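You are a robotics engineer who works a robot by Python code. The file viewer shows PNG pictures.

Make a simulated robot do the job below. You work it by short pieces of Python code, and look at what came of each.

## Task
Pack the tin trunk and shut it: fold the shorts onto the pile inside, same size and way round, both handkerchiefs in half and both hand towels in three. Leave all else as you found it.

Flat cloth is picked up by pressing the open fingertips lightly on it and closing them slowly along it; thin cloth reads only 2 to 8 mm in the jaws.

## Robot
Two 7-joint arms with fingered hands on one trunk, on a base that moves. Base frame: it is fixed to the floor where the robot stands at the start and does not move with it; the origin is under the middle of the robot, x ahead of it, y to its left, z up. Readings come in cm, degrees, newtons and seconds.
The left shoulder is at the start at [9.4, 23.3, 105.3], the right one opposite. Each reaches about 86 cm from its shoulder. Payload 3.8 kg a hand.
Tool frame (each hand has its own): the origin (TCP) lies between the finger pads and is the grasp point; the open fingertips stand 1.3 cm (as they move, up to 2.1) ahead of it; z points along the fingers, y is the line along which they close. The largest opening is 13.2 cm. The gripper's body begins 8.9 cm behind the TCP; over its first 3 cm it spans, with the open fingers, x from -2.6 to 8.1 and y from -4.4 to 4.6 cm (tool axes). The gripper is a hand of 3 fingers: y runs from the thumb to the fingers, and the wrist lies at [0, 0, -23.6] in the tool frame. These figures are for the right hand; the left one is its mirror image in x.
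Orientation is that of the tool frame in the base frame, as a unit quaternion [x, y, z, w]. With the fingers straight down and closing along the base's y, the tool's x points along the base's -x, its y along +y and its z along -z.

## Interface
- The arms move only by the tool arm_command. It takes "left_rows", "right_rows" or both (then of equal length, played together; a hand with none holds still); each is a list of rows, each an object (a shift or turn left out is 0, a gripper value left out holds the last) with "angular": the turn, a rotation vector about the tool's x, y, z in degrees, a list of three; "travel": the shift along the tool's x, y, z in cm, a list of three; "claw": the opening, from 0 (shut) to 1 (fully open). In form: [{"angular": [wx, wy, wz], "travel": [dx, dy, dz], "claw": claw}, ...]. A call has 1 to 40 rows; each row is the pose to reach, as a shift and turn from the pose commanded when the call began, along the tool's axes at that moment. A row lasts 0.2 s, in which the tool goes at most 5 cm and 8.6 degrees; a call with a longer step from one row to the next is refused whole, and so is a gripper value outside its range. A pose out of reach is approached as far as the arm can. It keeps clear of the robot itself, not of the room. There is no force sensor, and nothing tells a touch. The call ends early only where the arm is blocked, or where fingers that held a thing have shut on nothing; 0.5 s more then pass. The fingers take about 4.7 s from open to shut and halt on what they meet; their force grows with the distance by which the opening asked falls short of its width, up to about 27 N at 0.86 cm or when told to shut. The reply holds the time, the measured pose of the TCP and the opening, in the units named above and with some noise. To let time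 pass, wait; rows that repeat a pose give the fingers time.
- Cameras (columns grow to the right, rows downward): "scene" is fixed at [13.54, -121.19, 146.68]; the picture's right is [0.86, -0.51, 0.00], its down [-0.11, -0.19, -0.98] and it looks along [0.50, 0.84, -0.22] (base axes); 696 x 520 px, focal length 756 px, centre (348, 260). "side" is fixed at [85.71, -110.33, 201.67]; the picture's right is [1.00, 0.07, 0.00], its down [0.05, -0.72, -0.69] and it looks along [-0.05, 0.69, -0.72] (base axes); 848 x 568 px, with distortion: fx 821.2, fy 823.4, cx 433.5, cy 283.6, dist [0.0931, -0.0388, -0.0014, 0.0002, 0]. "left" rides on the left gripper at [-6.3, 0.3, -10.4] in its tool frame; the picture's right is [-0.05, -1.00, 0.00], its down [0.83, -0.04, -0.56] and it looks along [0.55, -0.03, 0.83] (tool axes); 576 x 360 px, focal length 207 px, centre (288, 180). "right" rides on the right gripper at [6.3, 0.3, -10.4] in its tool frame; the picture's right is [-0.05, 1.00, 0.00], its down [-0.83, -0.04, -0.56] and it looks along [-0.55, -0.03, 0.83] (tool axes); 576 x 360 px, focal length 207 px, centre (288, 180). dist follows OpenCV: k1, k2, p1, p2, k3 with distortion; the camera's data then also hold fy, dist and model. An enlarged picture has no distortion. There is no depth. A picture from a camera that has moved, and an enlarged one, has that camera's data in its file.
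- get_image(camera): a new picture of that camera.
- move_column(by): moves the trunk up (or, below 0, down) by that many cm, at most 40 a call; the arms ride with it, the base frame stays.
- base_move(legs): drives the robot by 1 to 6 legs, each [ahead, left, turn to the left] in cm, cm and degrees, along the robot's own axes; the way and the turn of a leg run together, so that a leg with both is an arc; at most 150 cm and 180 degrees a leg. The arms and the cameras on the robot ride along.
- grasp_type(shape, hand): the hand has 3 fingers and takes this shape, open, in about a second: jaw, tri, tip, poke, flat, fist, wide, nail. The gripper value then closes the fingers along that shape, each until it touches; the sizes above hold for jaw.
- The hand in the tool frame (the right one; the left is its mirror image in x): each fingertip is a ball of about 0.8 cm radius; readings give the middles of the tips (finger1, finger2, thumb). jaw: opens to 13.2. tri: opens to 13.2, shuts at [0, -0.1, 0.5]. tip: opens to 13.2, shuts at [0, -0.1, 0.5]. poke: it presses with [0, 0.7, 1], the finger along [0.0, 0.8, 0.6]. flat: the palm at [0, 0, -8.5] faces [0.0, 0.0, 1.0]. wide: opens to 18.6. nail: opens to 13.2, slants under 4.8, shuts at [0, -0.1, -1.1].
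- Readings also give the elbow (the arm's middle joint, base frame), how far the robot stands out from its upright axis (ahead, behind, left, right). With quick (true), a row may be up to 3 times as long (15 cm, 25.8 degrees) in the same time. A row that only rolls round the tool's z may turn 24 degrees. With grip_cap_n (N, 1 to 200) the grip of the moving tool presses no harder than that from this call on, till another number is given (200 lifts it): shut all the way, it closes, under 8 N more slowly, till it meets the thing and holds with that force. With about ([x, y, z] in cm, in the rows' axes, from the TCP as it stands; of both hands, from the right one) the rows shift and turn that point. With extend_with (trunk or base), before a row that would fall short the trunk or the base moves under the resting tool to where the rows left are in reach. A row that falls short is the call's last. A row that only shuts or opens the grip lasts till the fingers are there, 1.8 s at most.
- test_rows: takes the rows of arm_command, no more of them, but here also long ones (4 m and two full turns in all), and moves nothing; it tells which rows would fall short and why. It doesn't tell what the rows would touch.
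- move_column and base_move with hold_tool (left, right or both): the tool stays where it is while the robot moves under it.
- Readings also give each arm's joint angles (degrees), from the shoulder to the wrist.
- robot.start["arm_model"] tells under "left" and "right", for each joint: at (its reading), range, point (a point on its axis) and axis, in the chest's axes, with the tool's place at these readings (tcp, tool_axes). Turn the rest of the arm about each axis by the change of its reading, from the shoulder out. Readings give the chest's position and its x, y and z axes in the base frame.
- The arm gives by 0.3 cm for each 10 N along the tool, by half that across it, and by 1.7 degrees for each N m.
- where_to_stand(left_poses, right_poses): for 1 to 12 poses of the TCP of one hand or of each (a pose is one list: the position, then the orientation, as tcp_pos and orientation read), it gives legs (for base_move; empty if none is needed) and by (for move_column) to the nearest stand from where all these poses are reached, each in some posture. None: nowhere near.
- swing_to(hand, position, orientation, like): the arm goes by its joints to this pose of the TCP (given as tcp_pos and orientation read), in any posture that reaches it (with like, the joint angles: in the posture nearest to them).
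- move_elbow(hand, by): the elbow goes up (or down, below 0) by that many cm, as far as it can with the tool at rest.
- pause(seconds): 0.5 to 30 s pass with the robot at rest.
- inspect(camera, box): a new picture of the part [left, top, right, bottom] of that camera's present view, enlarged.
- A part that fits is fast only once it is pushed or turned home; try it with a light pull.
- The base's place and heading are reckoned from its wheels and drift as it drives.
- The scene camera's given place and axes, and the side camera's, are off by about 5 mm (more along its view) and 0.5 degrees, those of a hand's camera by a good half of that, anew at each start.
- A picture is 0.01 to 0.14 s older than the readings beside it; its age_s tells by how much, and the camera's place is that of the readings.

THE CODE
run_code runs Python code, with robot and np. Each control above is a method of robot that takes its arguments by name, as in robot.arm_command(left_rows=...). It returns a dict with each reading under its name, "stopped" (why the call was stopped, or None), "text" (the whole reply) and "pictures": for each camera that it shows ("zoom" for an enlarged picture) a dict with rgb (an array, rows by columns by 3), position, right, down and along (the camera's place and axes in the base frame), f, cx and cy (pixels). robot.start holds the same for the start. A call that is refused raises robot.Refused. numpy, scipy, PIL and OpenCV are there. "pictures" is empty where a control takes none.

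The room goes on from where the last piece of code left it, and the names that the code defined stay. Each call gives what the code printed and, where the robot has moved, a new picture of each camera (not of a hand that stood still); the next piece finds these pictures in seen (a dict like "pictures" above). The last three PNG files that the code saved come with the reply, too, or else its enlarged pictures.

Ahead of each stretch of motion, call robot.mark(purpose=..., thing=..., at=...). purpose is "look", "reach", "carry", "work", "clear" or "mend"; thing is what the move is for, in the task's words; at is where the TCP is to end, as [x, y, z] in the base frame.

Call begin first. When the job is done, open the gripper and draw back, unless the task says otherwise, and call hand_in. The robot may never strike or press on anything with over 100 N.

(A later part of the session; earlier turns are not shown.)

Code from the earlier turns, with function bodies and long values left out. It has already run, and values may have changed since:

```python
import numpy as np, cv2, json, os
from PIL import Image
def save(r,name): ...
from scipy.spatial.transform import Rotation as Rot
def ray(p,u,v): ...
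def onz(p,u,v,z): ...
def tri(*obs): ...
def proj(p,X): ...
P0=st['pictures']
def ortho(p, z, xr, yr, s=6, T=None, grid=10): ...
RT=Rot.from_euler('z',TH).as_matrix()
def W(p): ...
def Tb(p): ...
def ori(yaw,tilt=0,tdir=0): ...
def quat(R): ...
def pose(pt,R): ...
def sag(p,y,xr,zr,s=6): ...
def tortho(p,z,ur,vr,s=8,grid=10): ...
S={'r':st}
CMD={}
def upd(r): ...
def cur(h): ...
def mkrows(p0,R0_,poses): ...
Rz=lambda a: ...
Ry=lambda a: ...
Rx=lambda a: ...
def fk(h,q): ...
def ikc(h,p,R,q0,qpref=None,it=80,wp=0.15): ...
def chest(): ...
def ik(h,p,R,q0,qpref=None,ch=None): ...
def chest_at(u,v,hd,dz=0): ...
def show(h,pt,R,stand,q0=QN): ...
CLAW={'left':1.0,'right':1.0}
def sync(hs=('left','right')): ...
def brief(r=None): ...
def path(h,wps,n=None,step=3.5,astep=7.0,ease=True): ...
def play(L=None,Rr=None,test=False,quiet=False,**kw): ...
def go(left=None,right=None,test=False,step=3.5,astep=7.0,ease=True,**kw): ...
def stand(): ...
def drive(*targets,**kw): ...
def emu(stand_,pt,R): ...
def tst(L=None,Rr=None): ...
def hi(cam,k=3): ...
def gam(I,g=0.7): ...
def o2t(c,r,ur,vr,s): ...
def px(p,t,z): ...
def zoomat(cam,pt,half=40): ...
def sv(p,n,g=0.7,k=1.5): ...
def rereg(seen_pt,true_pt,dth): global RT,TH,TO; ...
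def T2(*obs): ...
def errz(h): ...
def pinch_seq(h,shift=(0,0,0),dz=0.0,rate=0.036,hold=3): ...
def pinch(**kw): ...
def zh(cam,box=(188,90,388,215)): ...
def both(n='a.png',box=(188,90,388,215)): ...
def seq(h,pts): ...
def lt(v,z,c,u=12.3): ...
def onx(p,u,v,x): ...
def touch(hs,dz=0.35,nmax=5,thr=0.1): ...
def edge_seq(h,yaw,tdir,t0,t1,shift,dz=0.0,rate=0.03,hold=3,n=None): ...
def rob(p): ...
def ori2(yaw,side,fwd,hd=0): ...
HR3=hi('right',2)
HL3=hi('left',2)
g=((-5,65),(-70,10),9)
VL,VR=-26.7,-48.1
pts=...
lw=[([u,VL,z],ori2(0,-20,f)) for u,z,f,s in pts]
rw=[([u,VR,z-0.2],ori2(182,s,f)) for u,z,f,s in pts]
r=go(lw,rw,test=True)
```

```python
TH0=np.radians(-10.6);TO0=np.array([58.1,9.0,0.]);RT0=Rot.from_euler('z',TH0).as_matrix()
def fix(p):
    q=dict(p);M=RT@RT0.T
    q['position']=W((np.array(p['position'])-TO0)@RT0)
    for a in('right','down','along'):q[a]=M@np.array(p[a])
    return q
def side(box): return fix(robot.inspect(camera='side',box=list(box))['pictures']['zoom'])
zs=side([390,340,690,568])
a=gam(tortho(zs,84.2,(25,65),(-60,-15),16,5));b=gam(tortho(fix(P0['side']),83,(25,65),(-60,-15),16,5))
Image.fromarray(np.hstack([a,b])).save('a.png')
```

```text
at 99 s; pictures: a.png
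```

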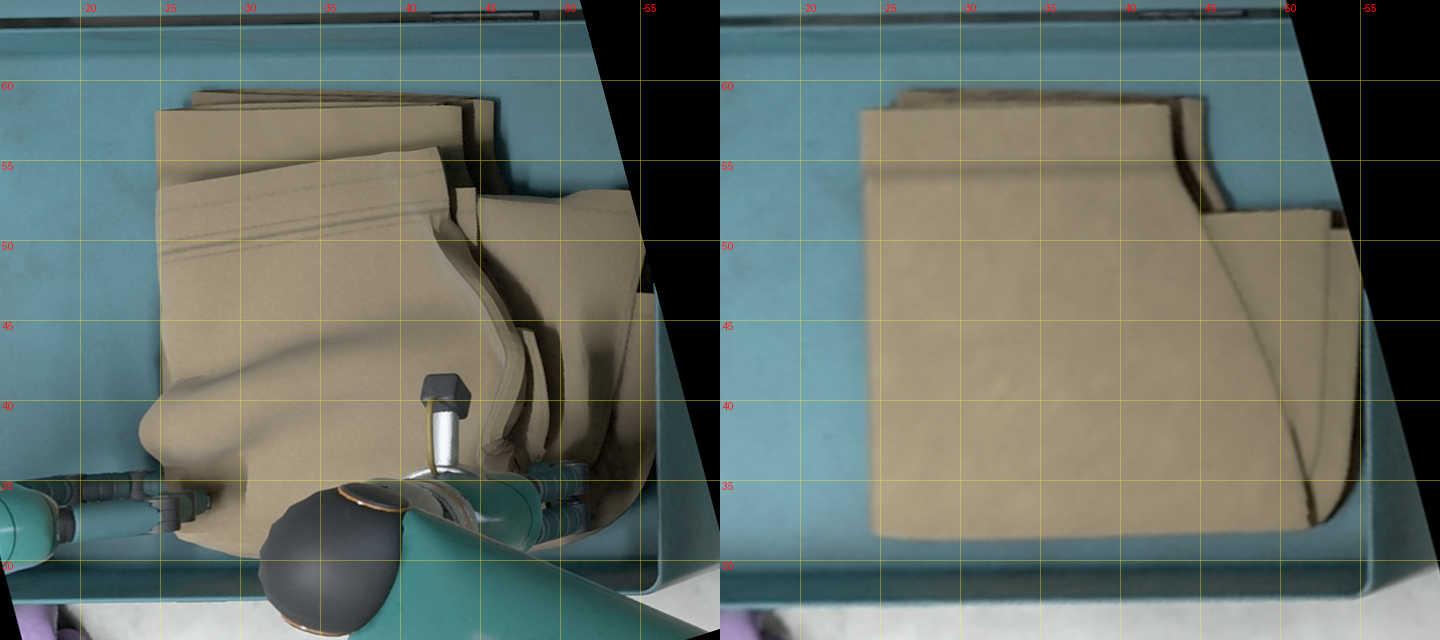

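```python
L=seq('left',[([34.4,VL,85.6],None,0),([34.4,VL+0.3,85.7],None,0.12),([34.4,VL+0.8,85.7],ori2(0,-17,0),0.16),([34.4,VL+1.5,85.6],ori2(0,-14,0),0.16),([34.4,VL+2.3,85.5],ori2(0,-11,0),0.16),([34.4,VL+3.1,85.5],ori2(0,-8,0),0.16),([34.4,VL+3.9,85.7],ori2(0,-5,0),0.16),([34.6,VL+4.3,86.8],ori2(0,-5,0),0.16),([35,VL+4.3,89],ori2(0,-5,0),0.16)])
Rr=seq('right',[([34.3,VR,85.4],None,0),([34.3,VR-0.3,85.5],ori2(182,8,0),0.12),([34.3,VR-0.8,85.5],ori2(182,6,0),0.16),([34.3,VR-1.4,85.4],ori2(182,3,0),0.16),([34.3,VR-2.1,85.3],ori2(182,0,0),0.16),([34.3,VR-2.8,85.3],ori2(182,-3,0),0.16),([34.3,VR-3.4,85.5],ori2(182,-6,0),0.16),([34.5,VR-3.6,86.6],ori2(182,-6,0),0.16),([35,VR-3.4,89],ori2(182,-6,0),0.16)])
robot.mark(purpose='clear',thing='shorts',at=[float(x) for x in L[-1][0]])
play(L,Rr)
robot.mark(purpose='reach',thing='shorts',at=[float(x) for x in W([48,-25,95])])
go([([38,-23,94],None),([47,-25,96],ori2(0,-5,15),0.16)],[([38,-49,94],None),([48,-43,96],ori2(182,5,15),0.16)])
zs=side([390,340,690,568]);HR3=hi('right',2);HL3=hi('left',2)
a=gam(tortho(zs,84.2,(25,65),(-60,-15),16,5));b=gam(tortho(HR3,84,(25,65),(-60,-15),16,5))
Image.fromarray(np.hstack([a,b])).save('a.png');sv(zs,'z1.png',0.8,1)
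```

```text
left T [ 34.96 -22.46  88.92] err [-0.04 -0.06 -0.08] gap 1.96 q [125.3  69.3 -83.6 100.8 -73.1  83.3 -31.6]
right T [ 34.88 -51.43  88.98] err [-0.12  0.07 -0.02] gap 2.2 q [122.7  57.5 -76.4  97.  -81.2  97.2 -24.9]
left T [ 46.96 -24.98  96.08] err [-0.04  0.02  0.08] gap 2.13 q [130.4  58.2 -81.2  79.  -82.3  83.  -40.4]
right T [ 47.92 -42.97  96.01] err [-0.08  0.03  0.01] gap 2.17 q [128.6  43.7 -73.8  68.8 -88.7  87.5 -38.2]
at 102 s; pictures: scene, right, left, side, a.png, z1.png
```

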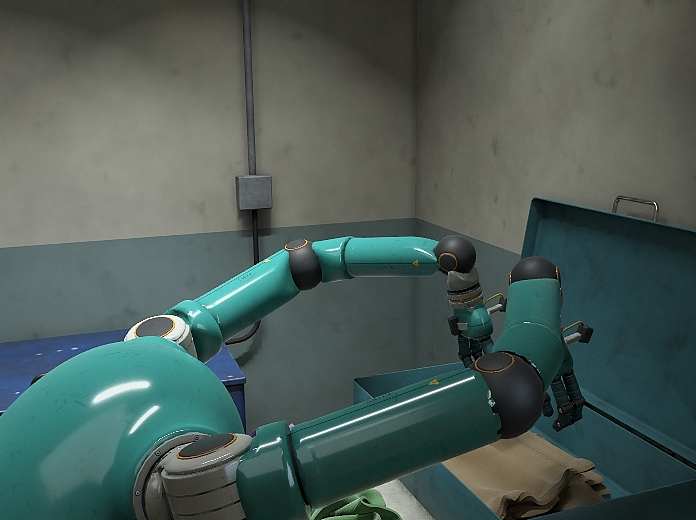

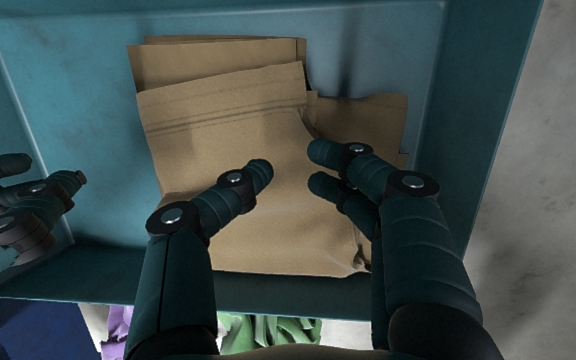

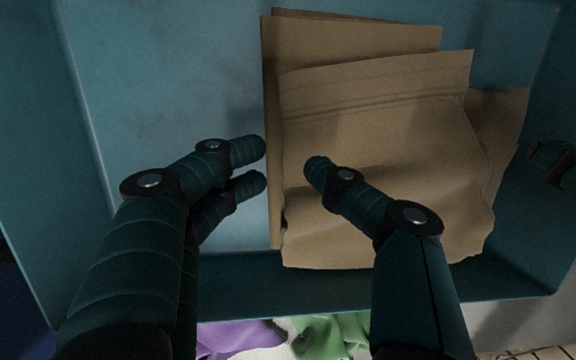

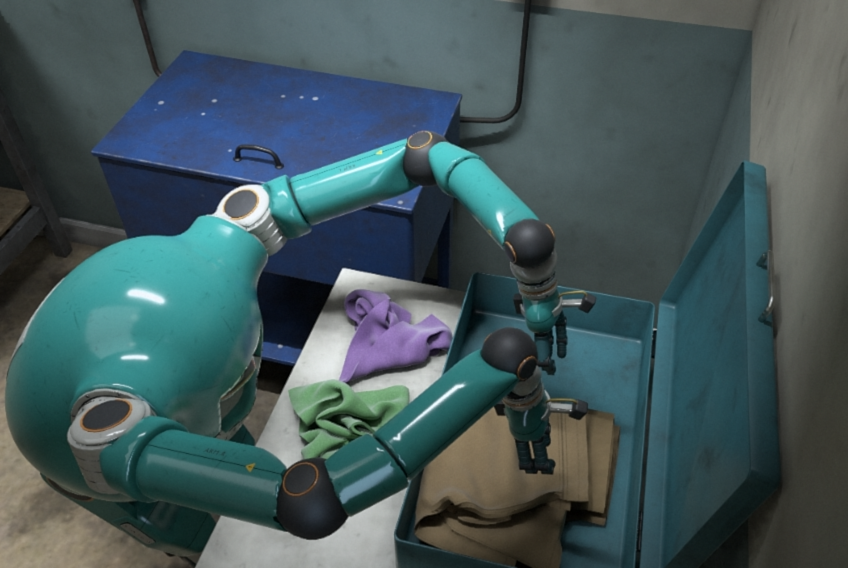

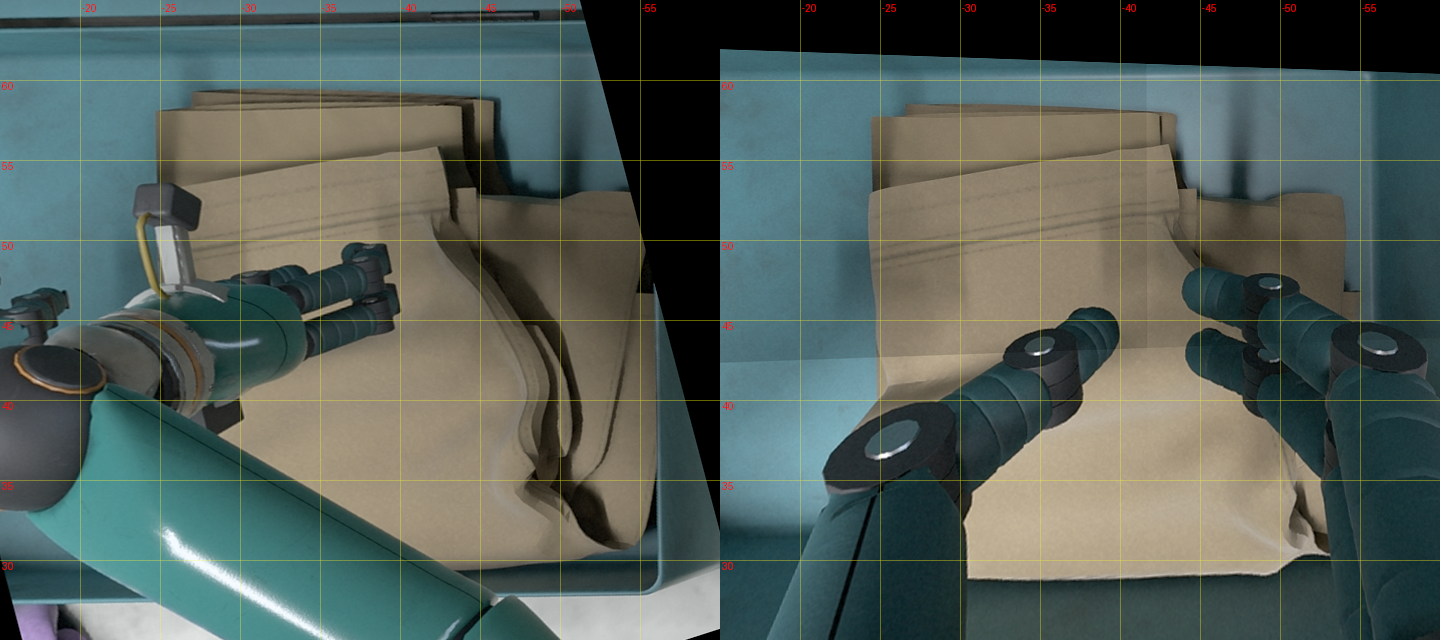

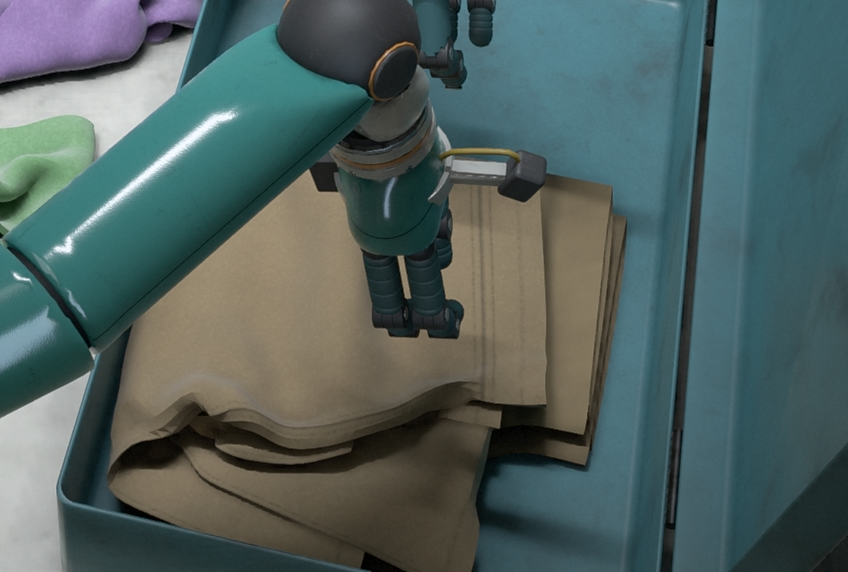

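```python
robot.mark(purpose='work',thing='shorts',at=[float(x) for x in W([51.8,-27.6,85.4])])
go([([51.5,-27.4,89],ori2(0,6,15)),([51.8,-27.6,85.7],None)],[([53.5,-40,89],ori2(180,-6,15)),([53.9,-39.6,85.3],None)],step=2.2,quiet=True)
touch(['left','right'],dz=0.4,thr=0.09);both()
```

```text
left T [ 51.59 -27.45  88.18] err [-0.21  0.15  2.48] gap 2.13 q [127.6  42.4 -88.7  62.6 -89.5  81.4 -41.1]
right T [ 53.75 -39.71  86.99] err [-0.15 -0.11  1.69] gap 2.17 q [126.7  19.  -81.6  31.7 -95.6  84.5 -48.5]
at 104 s; pictures: scene, right, left, side, a.png
```

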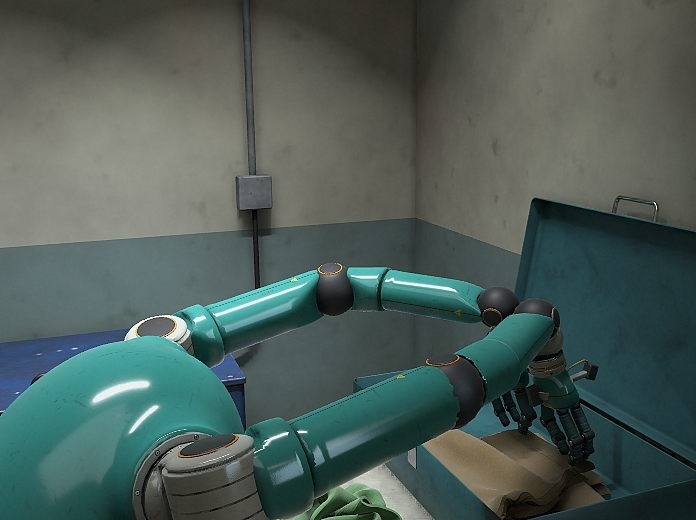

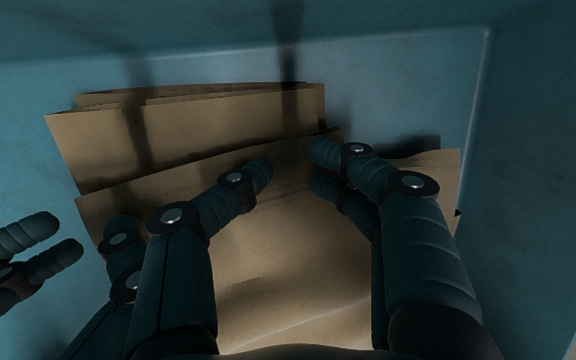

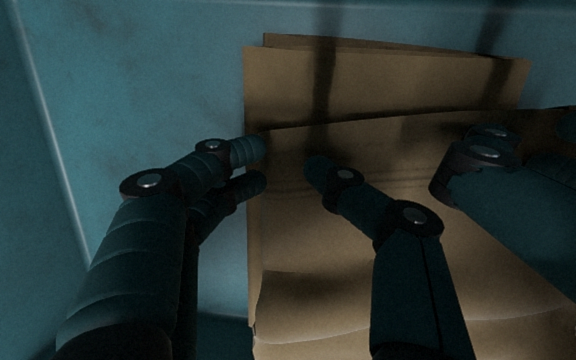

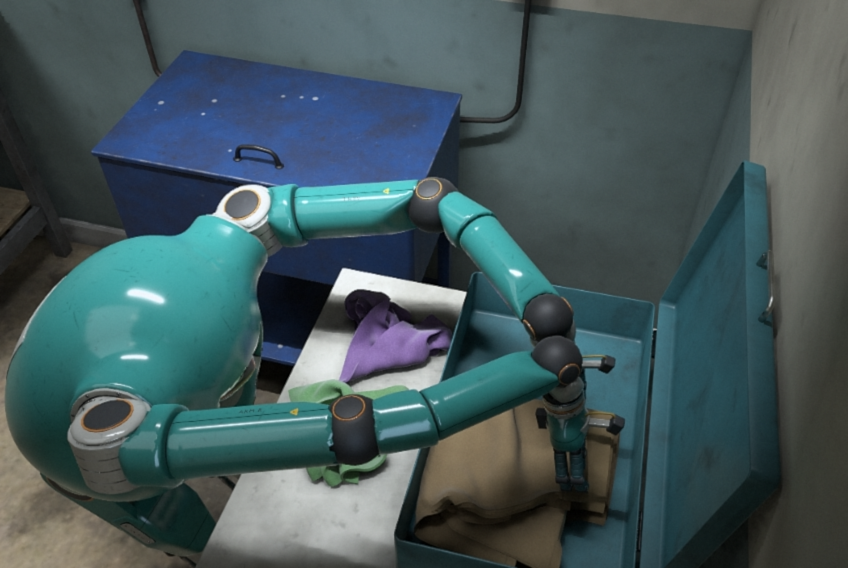

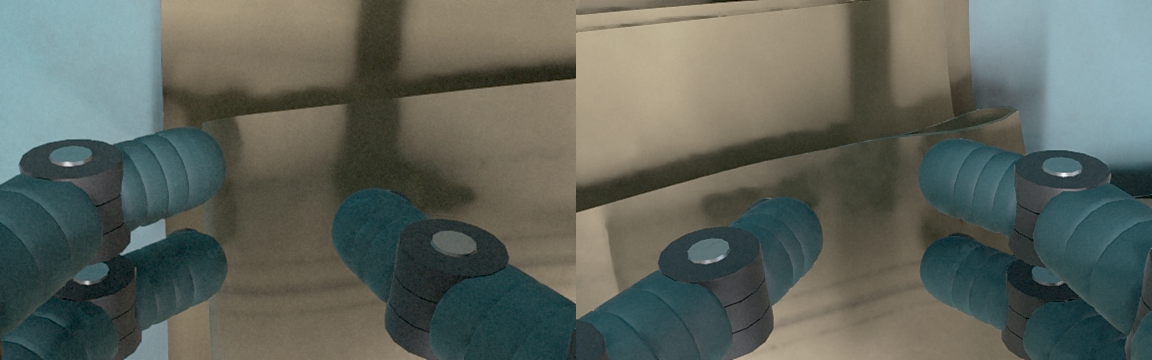

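```python
print(S['r']['text'])
sync()
r=robot.test_rows(left_rows=[{'travel':[0,0,0]}],right_rows=[{'travel':[0,0,0]}]);print(r['text'])
for h in CMD:
    print(np.array(S['r'][h+'_fingertips'])@CMD[h][1].T+CMD[h][0])
```

```text
time_s: 104.0
left_tcp_pos: [103.24, -24.42, 88.18]
left_orientation: [0.064, 0.988, 0.039, 0.133]
left_finger_gap: 2.13
left_shape: jaw
left_fingertips: [[-1.24, 1.86, 0.59], [1.18, 1.98, 0.52], [-0.01, -1.88, 0.48]]
left_joint angles: [127.6, 42.4, -88.7, 62.6, -89.5, 81.4, -41.1]
left_elbow: [77.4, -3.18, 111.49]
left hand out of reach, approached as far as the arm can: row 5 (row 5: the arm would meet the other arm; short by 0.9 cm and 0.0 degrees)
right_tcp_pos: [103.65, -36.86, 86.99]
right_orientation: [0.987, -0.078, 0.126, 0.061]
right_finger_gap: 2.17
right_shape: jaw
right_fingertips: [[1.19, 1.81, 0.49], [-1.18, 1.91, 0.52], [0.05, -1.94, 0.39]]
right_joint angles: [126.7, 19.0, -81.6, 31.7, -95.6, 84.5, -48.5]
right_elbow: [71.31, -46.81, 108.2]
left joints allow a turn about the tool's z of: [130.0, -210.0]
right joints allow a turn about the tool's z of: [220.0, -120.0]
trunk travel left (down, up): [-34.2, 13.9]
robot x, y, heading: [32.61, -25.38, -8.0]
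stands out: [77.0, 28.0, 36.0, 31.0]
chest position: [37.8, -26.27, 104.19]
chest axes: [[0.8606, -0.121, -0.4948], [0.1393, 0.9903, 0.0001], [0.4899, -0.069, 0.869]]
every row is in reach
left fingertips at the last pose, as now bent (base frame): [[104.8, -22.7, 88.1], [102.5, -22.3, 87.6], [103.1, -26.3, 87.6]]
right fingertips at the last pose, as now bent (base frame): [[104.6, -38.9, 87.0], [102.3, -38.6, 86.4], [104.0, -35.1, 86.4]]
[[104.8 -22.7  88.1]
 [102.5 -22.3  87.6]
 [103.2 -26.3  87.5]]
[[104.6 -38.9  87. ]
 [102.3 -38.6  86.4]
 [104.1 -35.   86.4]]
at 104 s; pictures: scene, side
```

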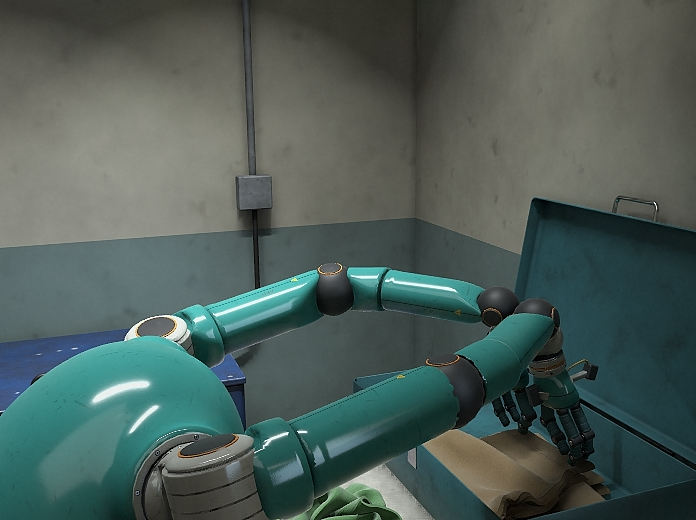

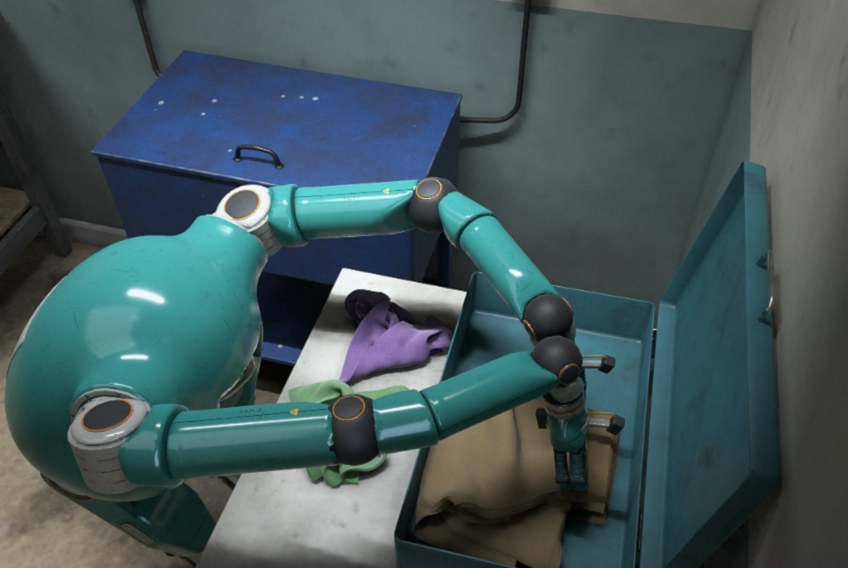

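```python
def play(L=None,Rr=None,test=False,quiet=False,check=True,**kw):
    sq={h:s for h,s in(('left',L),('right',Rr)) if s}
    if test or check:
        a={}
        for h,s in sq.items():
            k=int(np.ceil(len(s)/40)); a[h+'_rows']=mkrows(*CMD[h],s[::-1][::k][::-1])
        r=robot.test_rows(**a);ok='every row' in r['text']
        if test or not ok: print('\n'.join(l[:400] for l in r['text'].split('\n') if 'fingertips at' not in l))
        if test: return r
        if not ok: raise RuntimeError('rows would fall short')
    n=len(next(iter(sq.values())));k=int(np.ceil(n/40));m=int(np.ceil(n/k))
    for i in range(0,n,m):
        a={h+'_rows':mkrows(*CMD[h],s[i:i+m]) for h,s in sq.items()}
        r=upd(robot.arm_command(**a,**kw))
        if r['stopped'] or 'out of reach' in r['text']:
            print(r['text']);sync(sq.keys());raise RuntimeError('call ended early')
        for h,s in sq.items():
            e=s[i:i+m][-1];CMD[h]=(np.array(e[0]),e[1])
            if len(e)>2 and e[2] is not None: CLAW[h]=e[2]
    if not quiet: brief()
    return r
def touch(hs,dz=0.35,nmax=5,thr=0.1):
    for k in range(nmax):
        todo={h:[(CMD[h][0]-[0,0,dz],CMD[h][1],CLAW[h])] for h in hs if errz(h)<thr}
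        if not todo:break
        play(todo.get('left'),todo.get('right'),quiet=True,check=False)
    brief()
robot.mark(purpose='work',thing='shorts',at=[float(x) for x in W([51.8,-28,85.4])])
go([([51.8,-28.1,85.7],ori2(0,-3,17))],[([53.9,-39.6,85.3],ori2(180,3,19))],step=1.2,quiet=True)
touch(['left','right'],dz=0.4,thr=0.09);both()
```

```text
left T [ 51.78 -28.05  85.92] err [-0.02  0.05  0.22] gap 2.13 q [123.2  47.2 -86.1  68.9 -89.8  72.7 -40.3]
right T [ 53.85 -39.61  85.5 ] err [-0.05 -0.01  0.2 ] gap 2.2 q [122.2  30.4 -79.3  51.6 -96.4  75.3 -41.2]
at 105 s; pictures: scene, right, left, side, a.png
```

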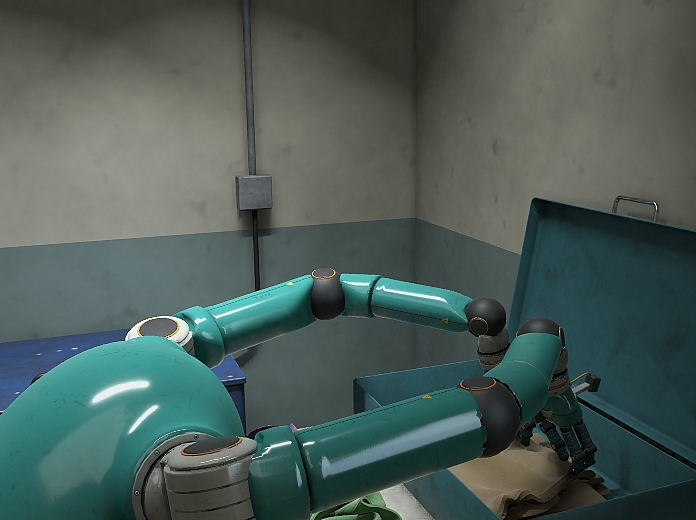

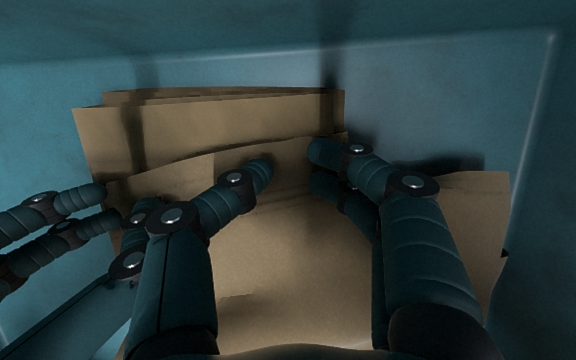

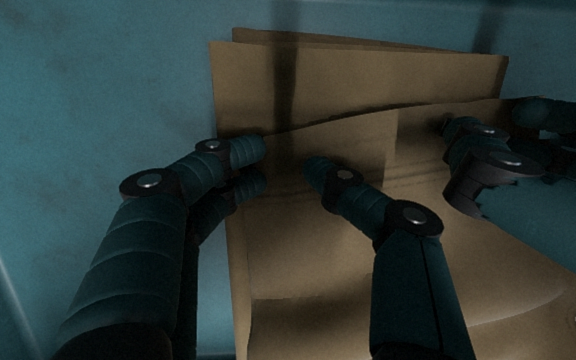

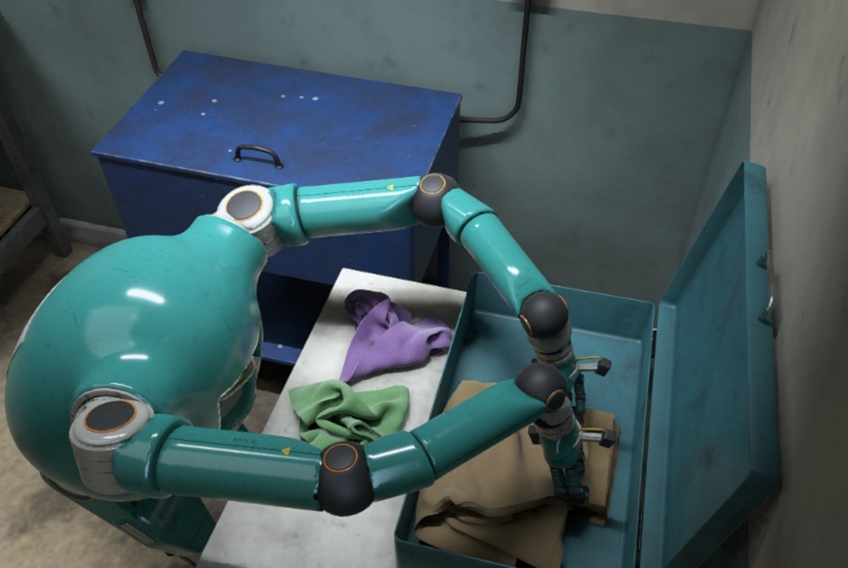

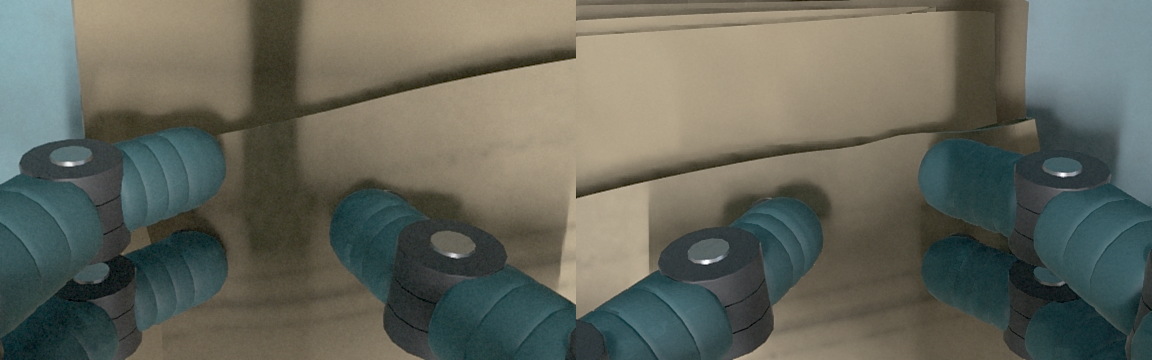

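```python
robot.mark(purpose='work',thing='shorts',at=[float(x) for x in W([57,-27.7,85.4])])
go([([53.5,-28,85.7],ori2(0,-3,18)),([57,-27.7,85.4],ori2(0,-3,20))],[([54.7,-39.7,85.3],None),([56.6,-39.8,85.15],ori2(180,3,21))],step=0.6)
both()
robot.mark(purpose='clear',thing='shorts',at=[float(x) for x in W([38,-18,103])])
go([([56.6,-27.5,88],None),([50,-24,97],None),([38,-17,104],ori2(0,-8,20),0.25)],[([56.2,-40,88],None),([50,-45,97],None),([42,-58,104],ori2(175,10,20),0.25)])
zs=side([390,340,690,568]);HR3=hi('right',2);HL3=hi('left',2)
a=gam(tortho(zs,84.2,(25,65),(-60,-15),16,5));b=gam(tortho(HL3,84,(25,65),(-60,-15),16,5))
Image.fromarray(np.hstack([a,b])).save('b.png');sv(robot.inspect(camera='scene',box=[410,390,650,520])['pictures']['zoom'],'z1.png',0.8,1.3)
```

```text
left T [ 56.84 -27.71  85.71] err [-0.16 -0.01  0.31] gap 1.93 q [122.2  40.  -85.1  51.7 -89.7  70.6 -50.4]
right T [ 56.61 -39.79  85.2 ] err [0.01 0.01 0.05] gap 2.13 q [122.2  25.8 -79.1  40.4 -96.5  72.7 -47.8]
left T [ 37.96 -17.07 103.97] err [-0.04 -0.07 -0.03] gap 3.04 q [135.8  81.6 -76.3 102.9 -77.2  86.2 -37.4]
right T [ 42.07 -58.03 103.98] err [ 0.07 -0.03 -0.02] gap 3.15 q [128.4  74.3 -67.6  92.6 -80.4  88.4 -36.7]
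at 110 s; pictures: scene, right, left, side, a.png, b.png, z1.png
```

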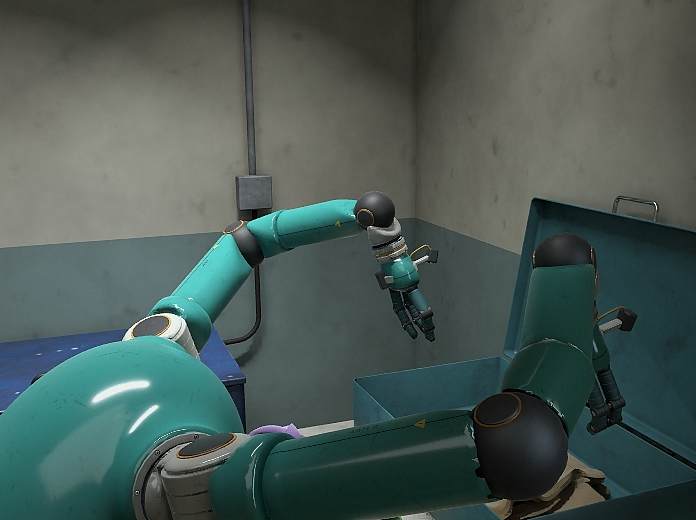

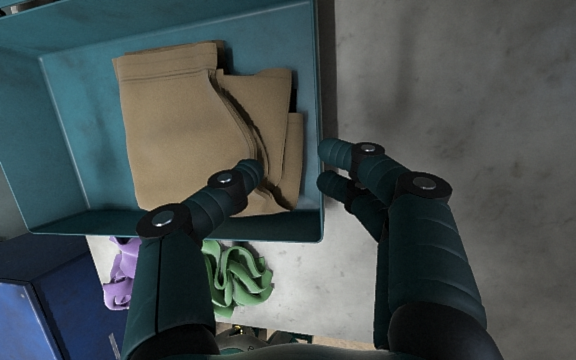

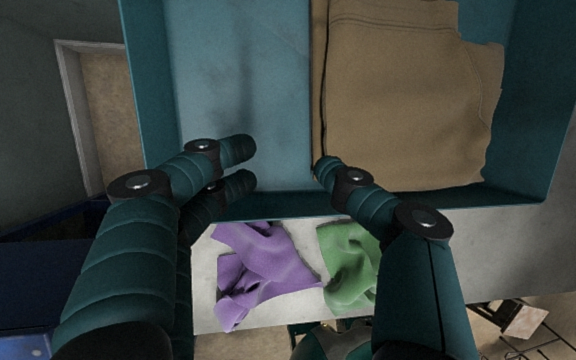

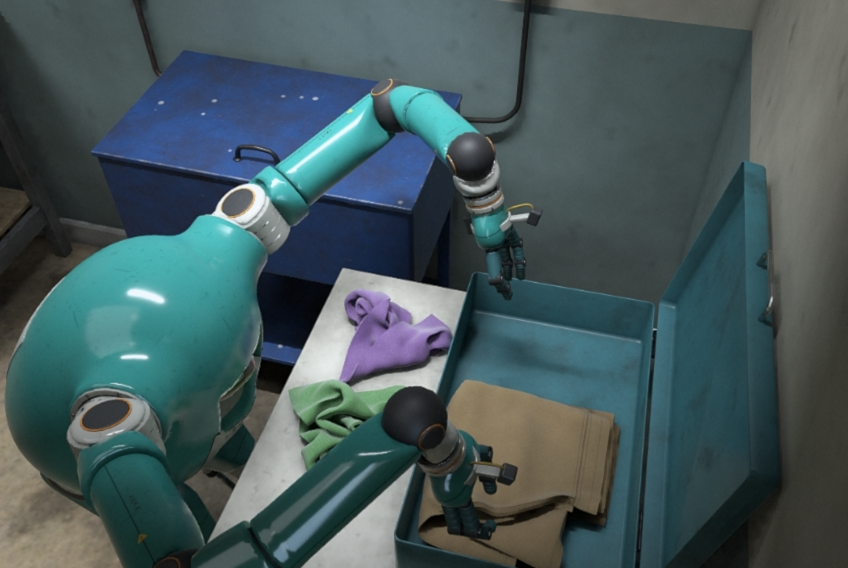

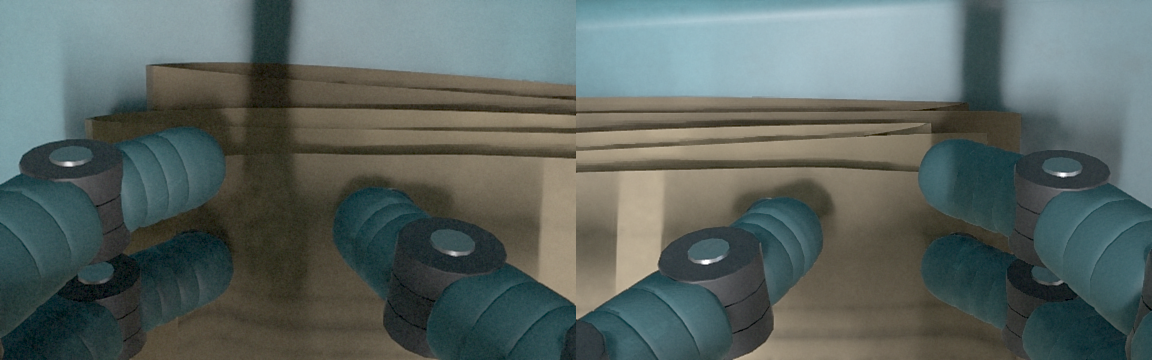

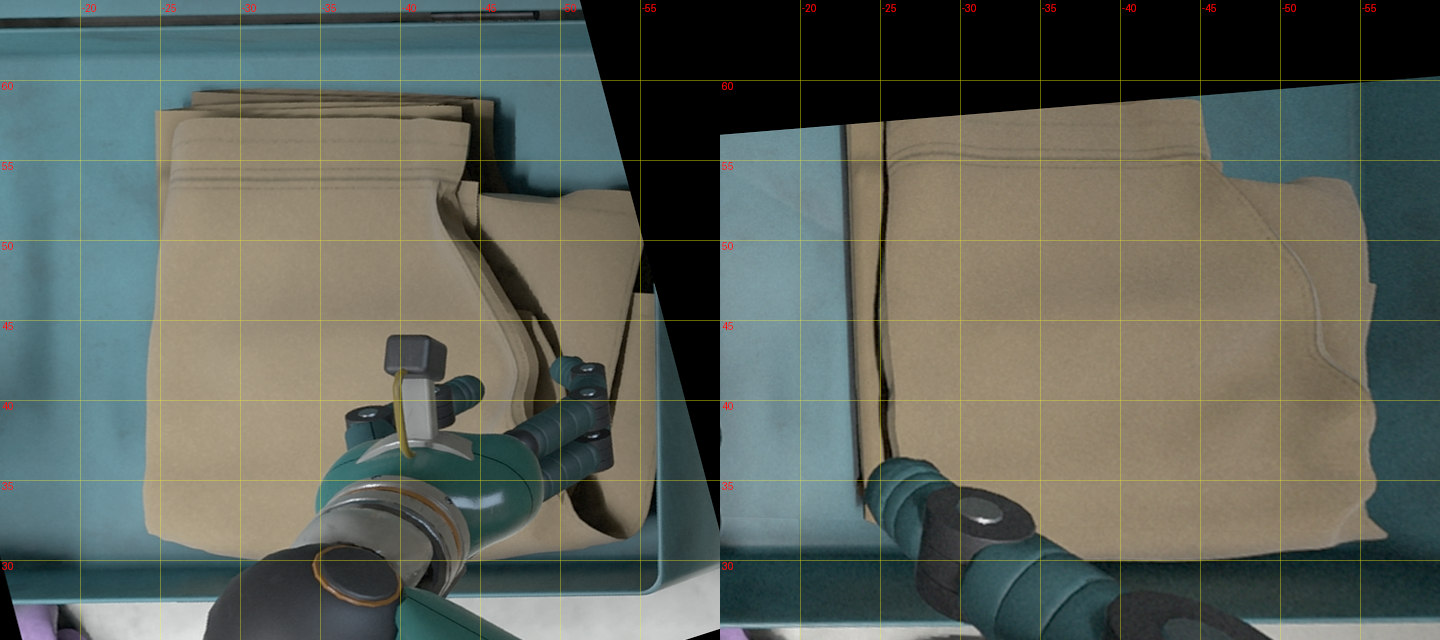

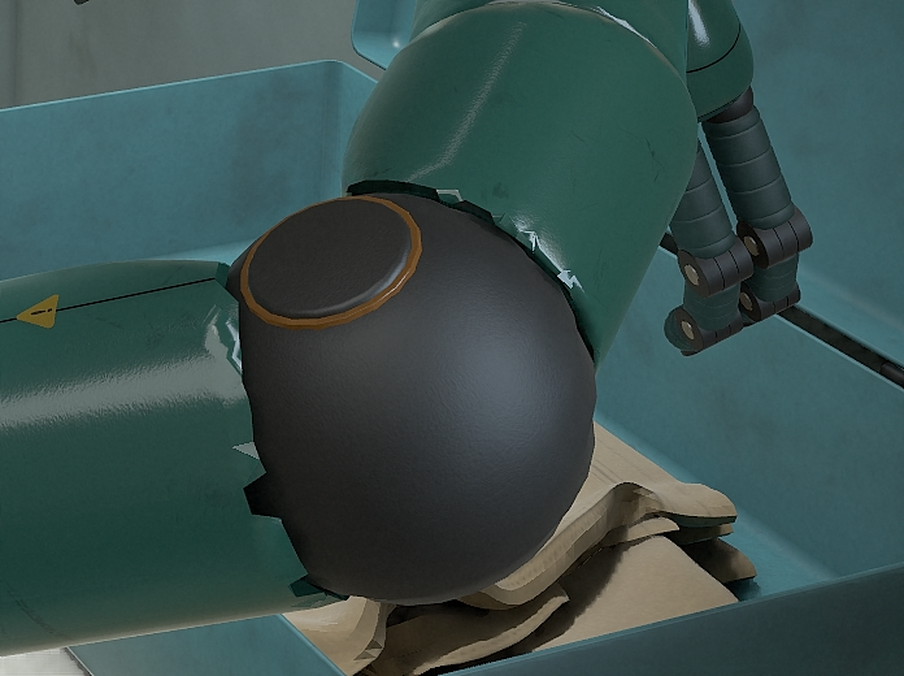

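```python
sv(robot.inspect(camera='right',box=[100,30,340,230])['pictures']['zoom'],'z1.png',0.75,2.2)
sv(robot.inspect(camera='left',box=[290,0,540,200])['pictures']['zoom'],'z2.png',0.75,2.2)
```

```text
at 110 s; pictures: z1.png, z2.png
```

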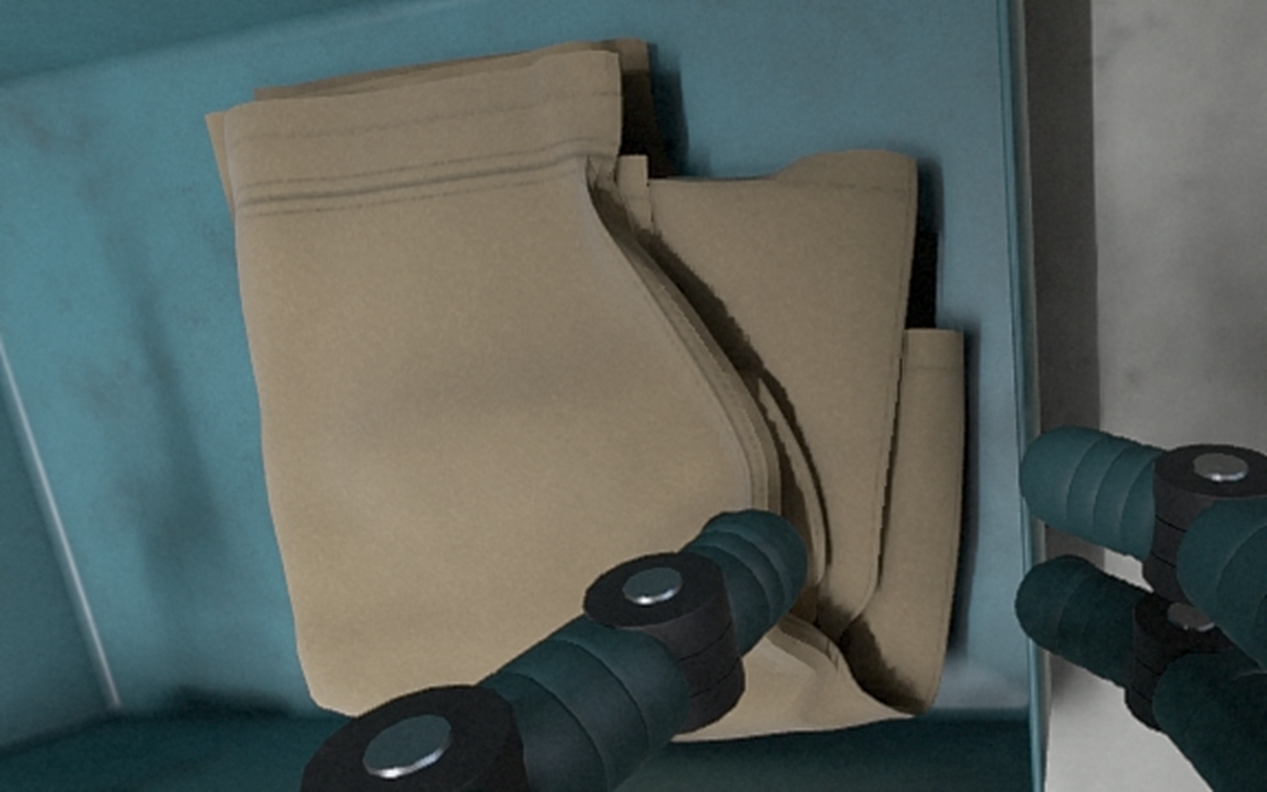

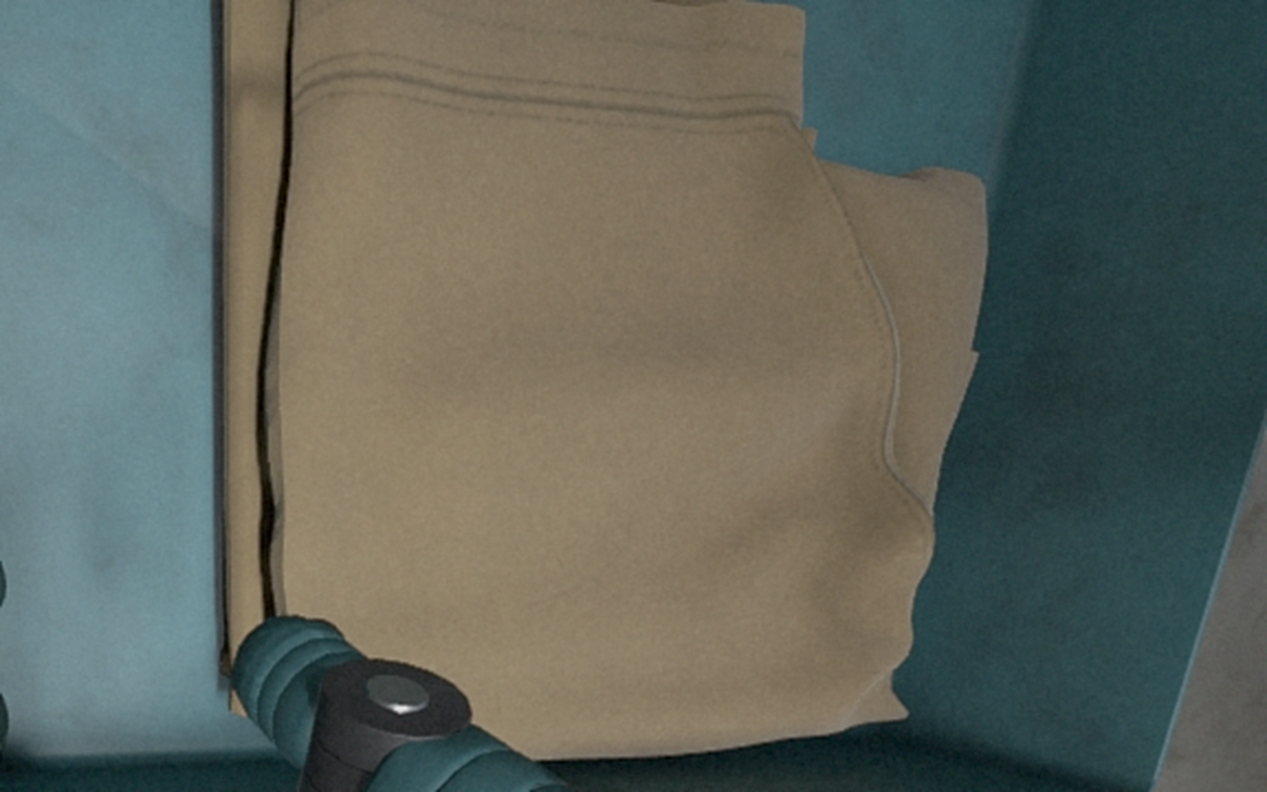

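```python
robot.mark(purpose='reach',thing='handkerchiefs',at=[float(x) for x in W([40,-115,104])])
drive((-18,-130,-4));brief()
HR3=hi('right',2);HL3=hi('left',2)
a=gam(tortho(HL3,80.2,(-5,65),(-160,-115),14,5),0.7);b=gam(tortho(HR3,80.0,(-5,65),(-160,-115),14,5),0.7)
Image.fromarray(np.hstack([a,b])).save('a.png')
sv(robot.inspect(camera='scene',box=[410,390,650,520])['pictures']['zoom'],'z1.png',0.8,1.3);sv(side([390,340,690,568]),'z2.png',0.8,1)
```

```text
stand [ -17.2 -127.4   -3.3] stopped in leg 1: the robot was blocked (the scanner: something stands in the base's way); the commanded pose is now the measured one
STOPPED stopped in leg 1: the robot was blocked (the scanner: something stands in the base's way); the commanded pose is now the measured one
left T [  39.49 -109.47  103.98] err [0. 0. 0.] gap 3.25 q [135.8  81.5 -76.3 102.8 -77.1  86.3 -37.5]
right T [  41.33 -150.59  103.94] err [0. 0. 0.] gap 3.15 q [128.5  74.2 -67.7  92.5 -80.4  88.5 -36.7]
at 123 s; pictures: scene, right, left, side, a.png, z1.png, z2.png
```

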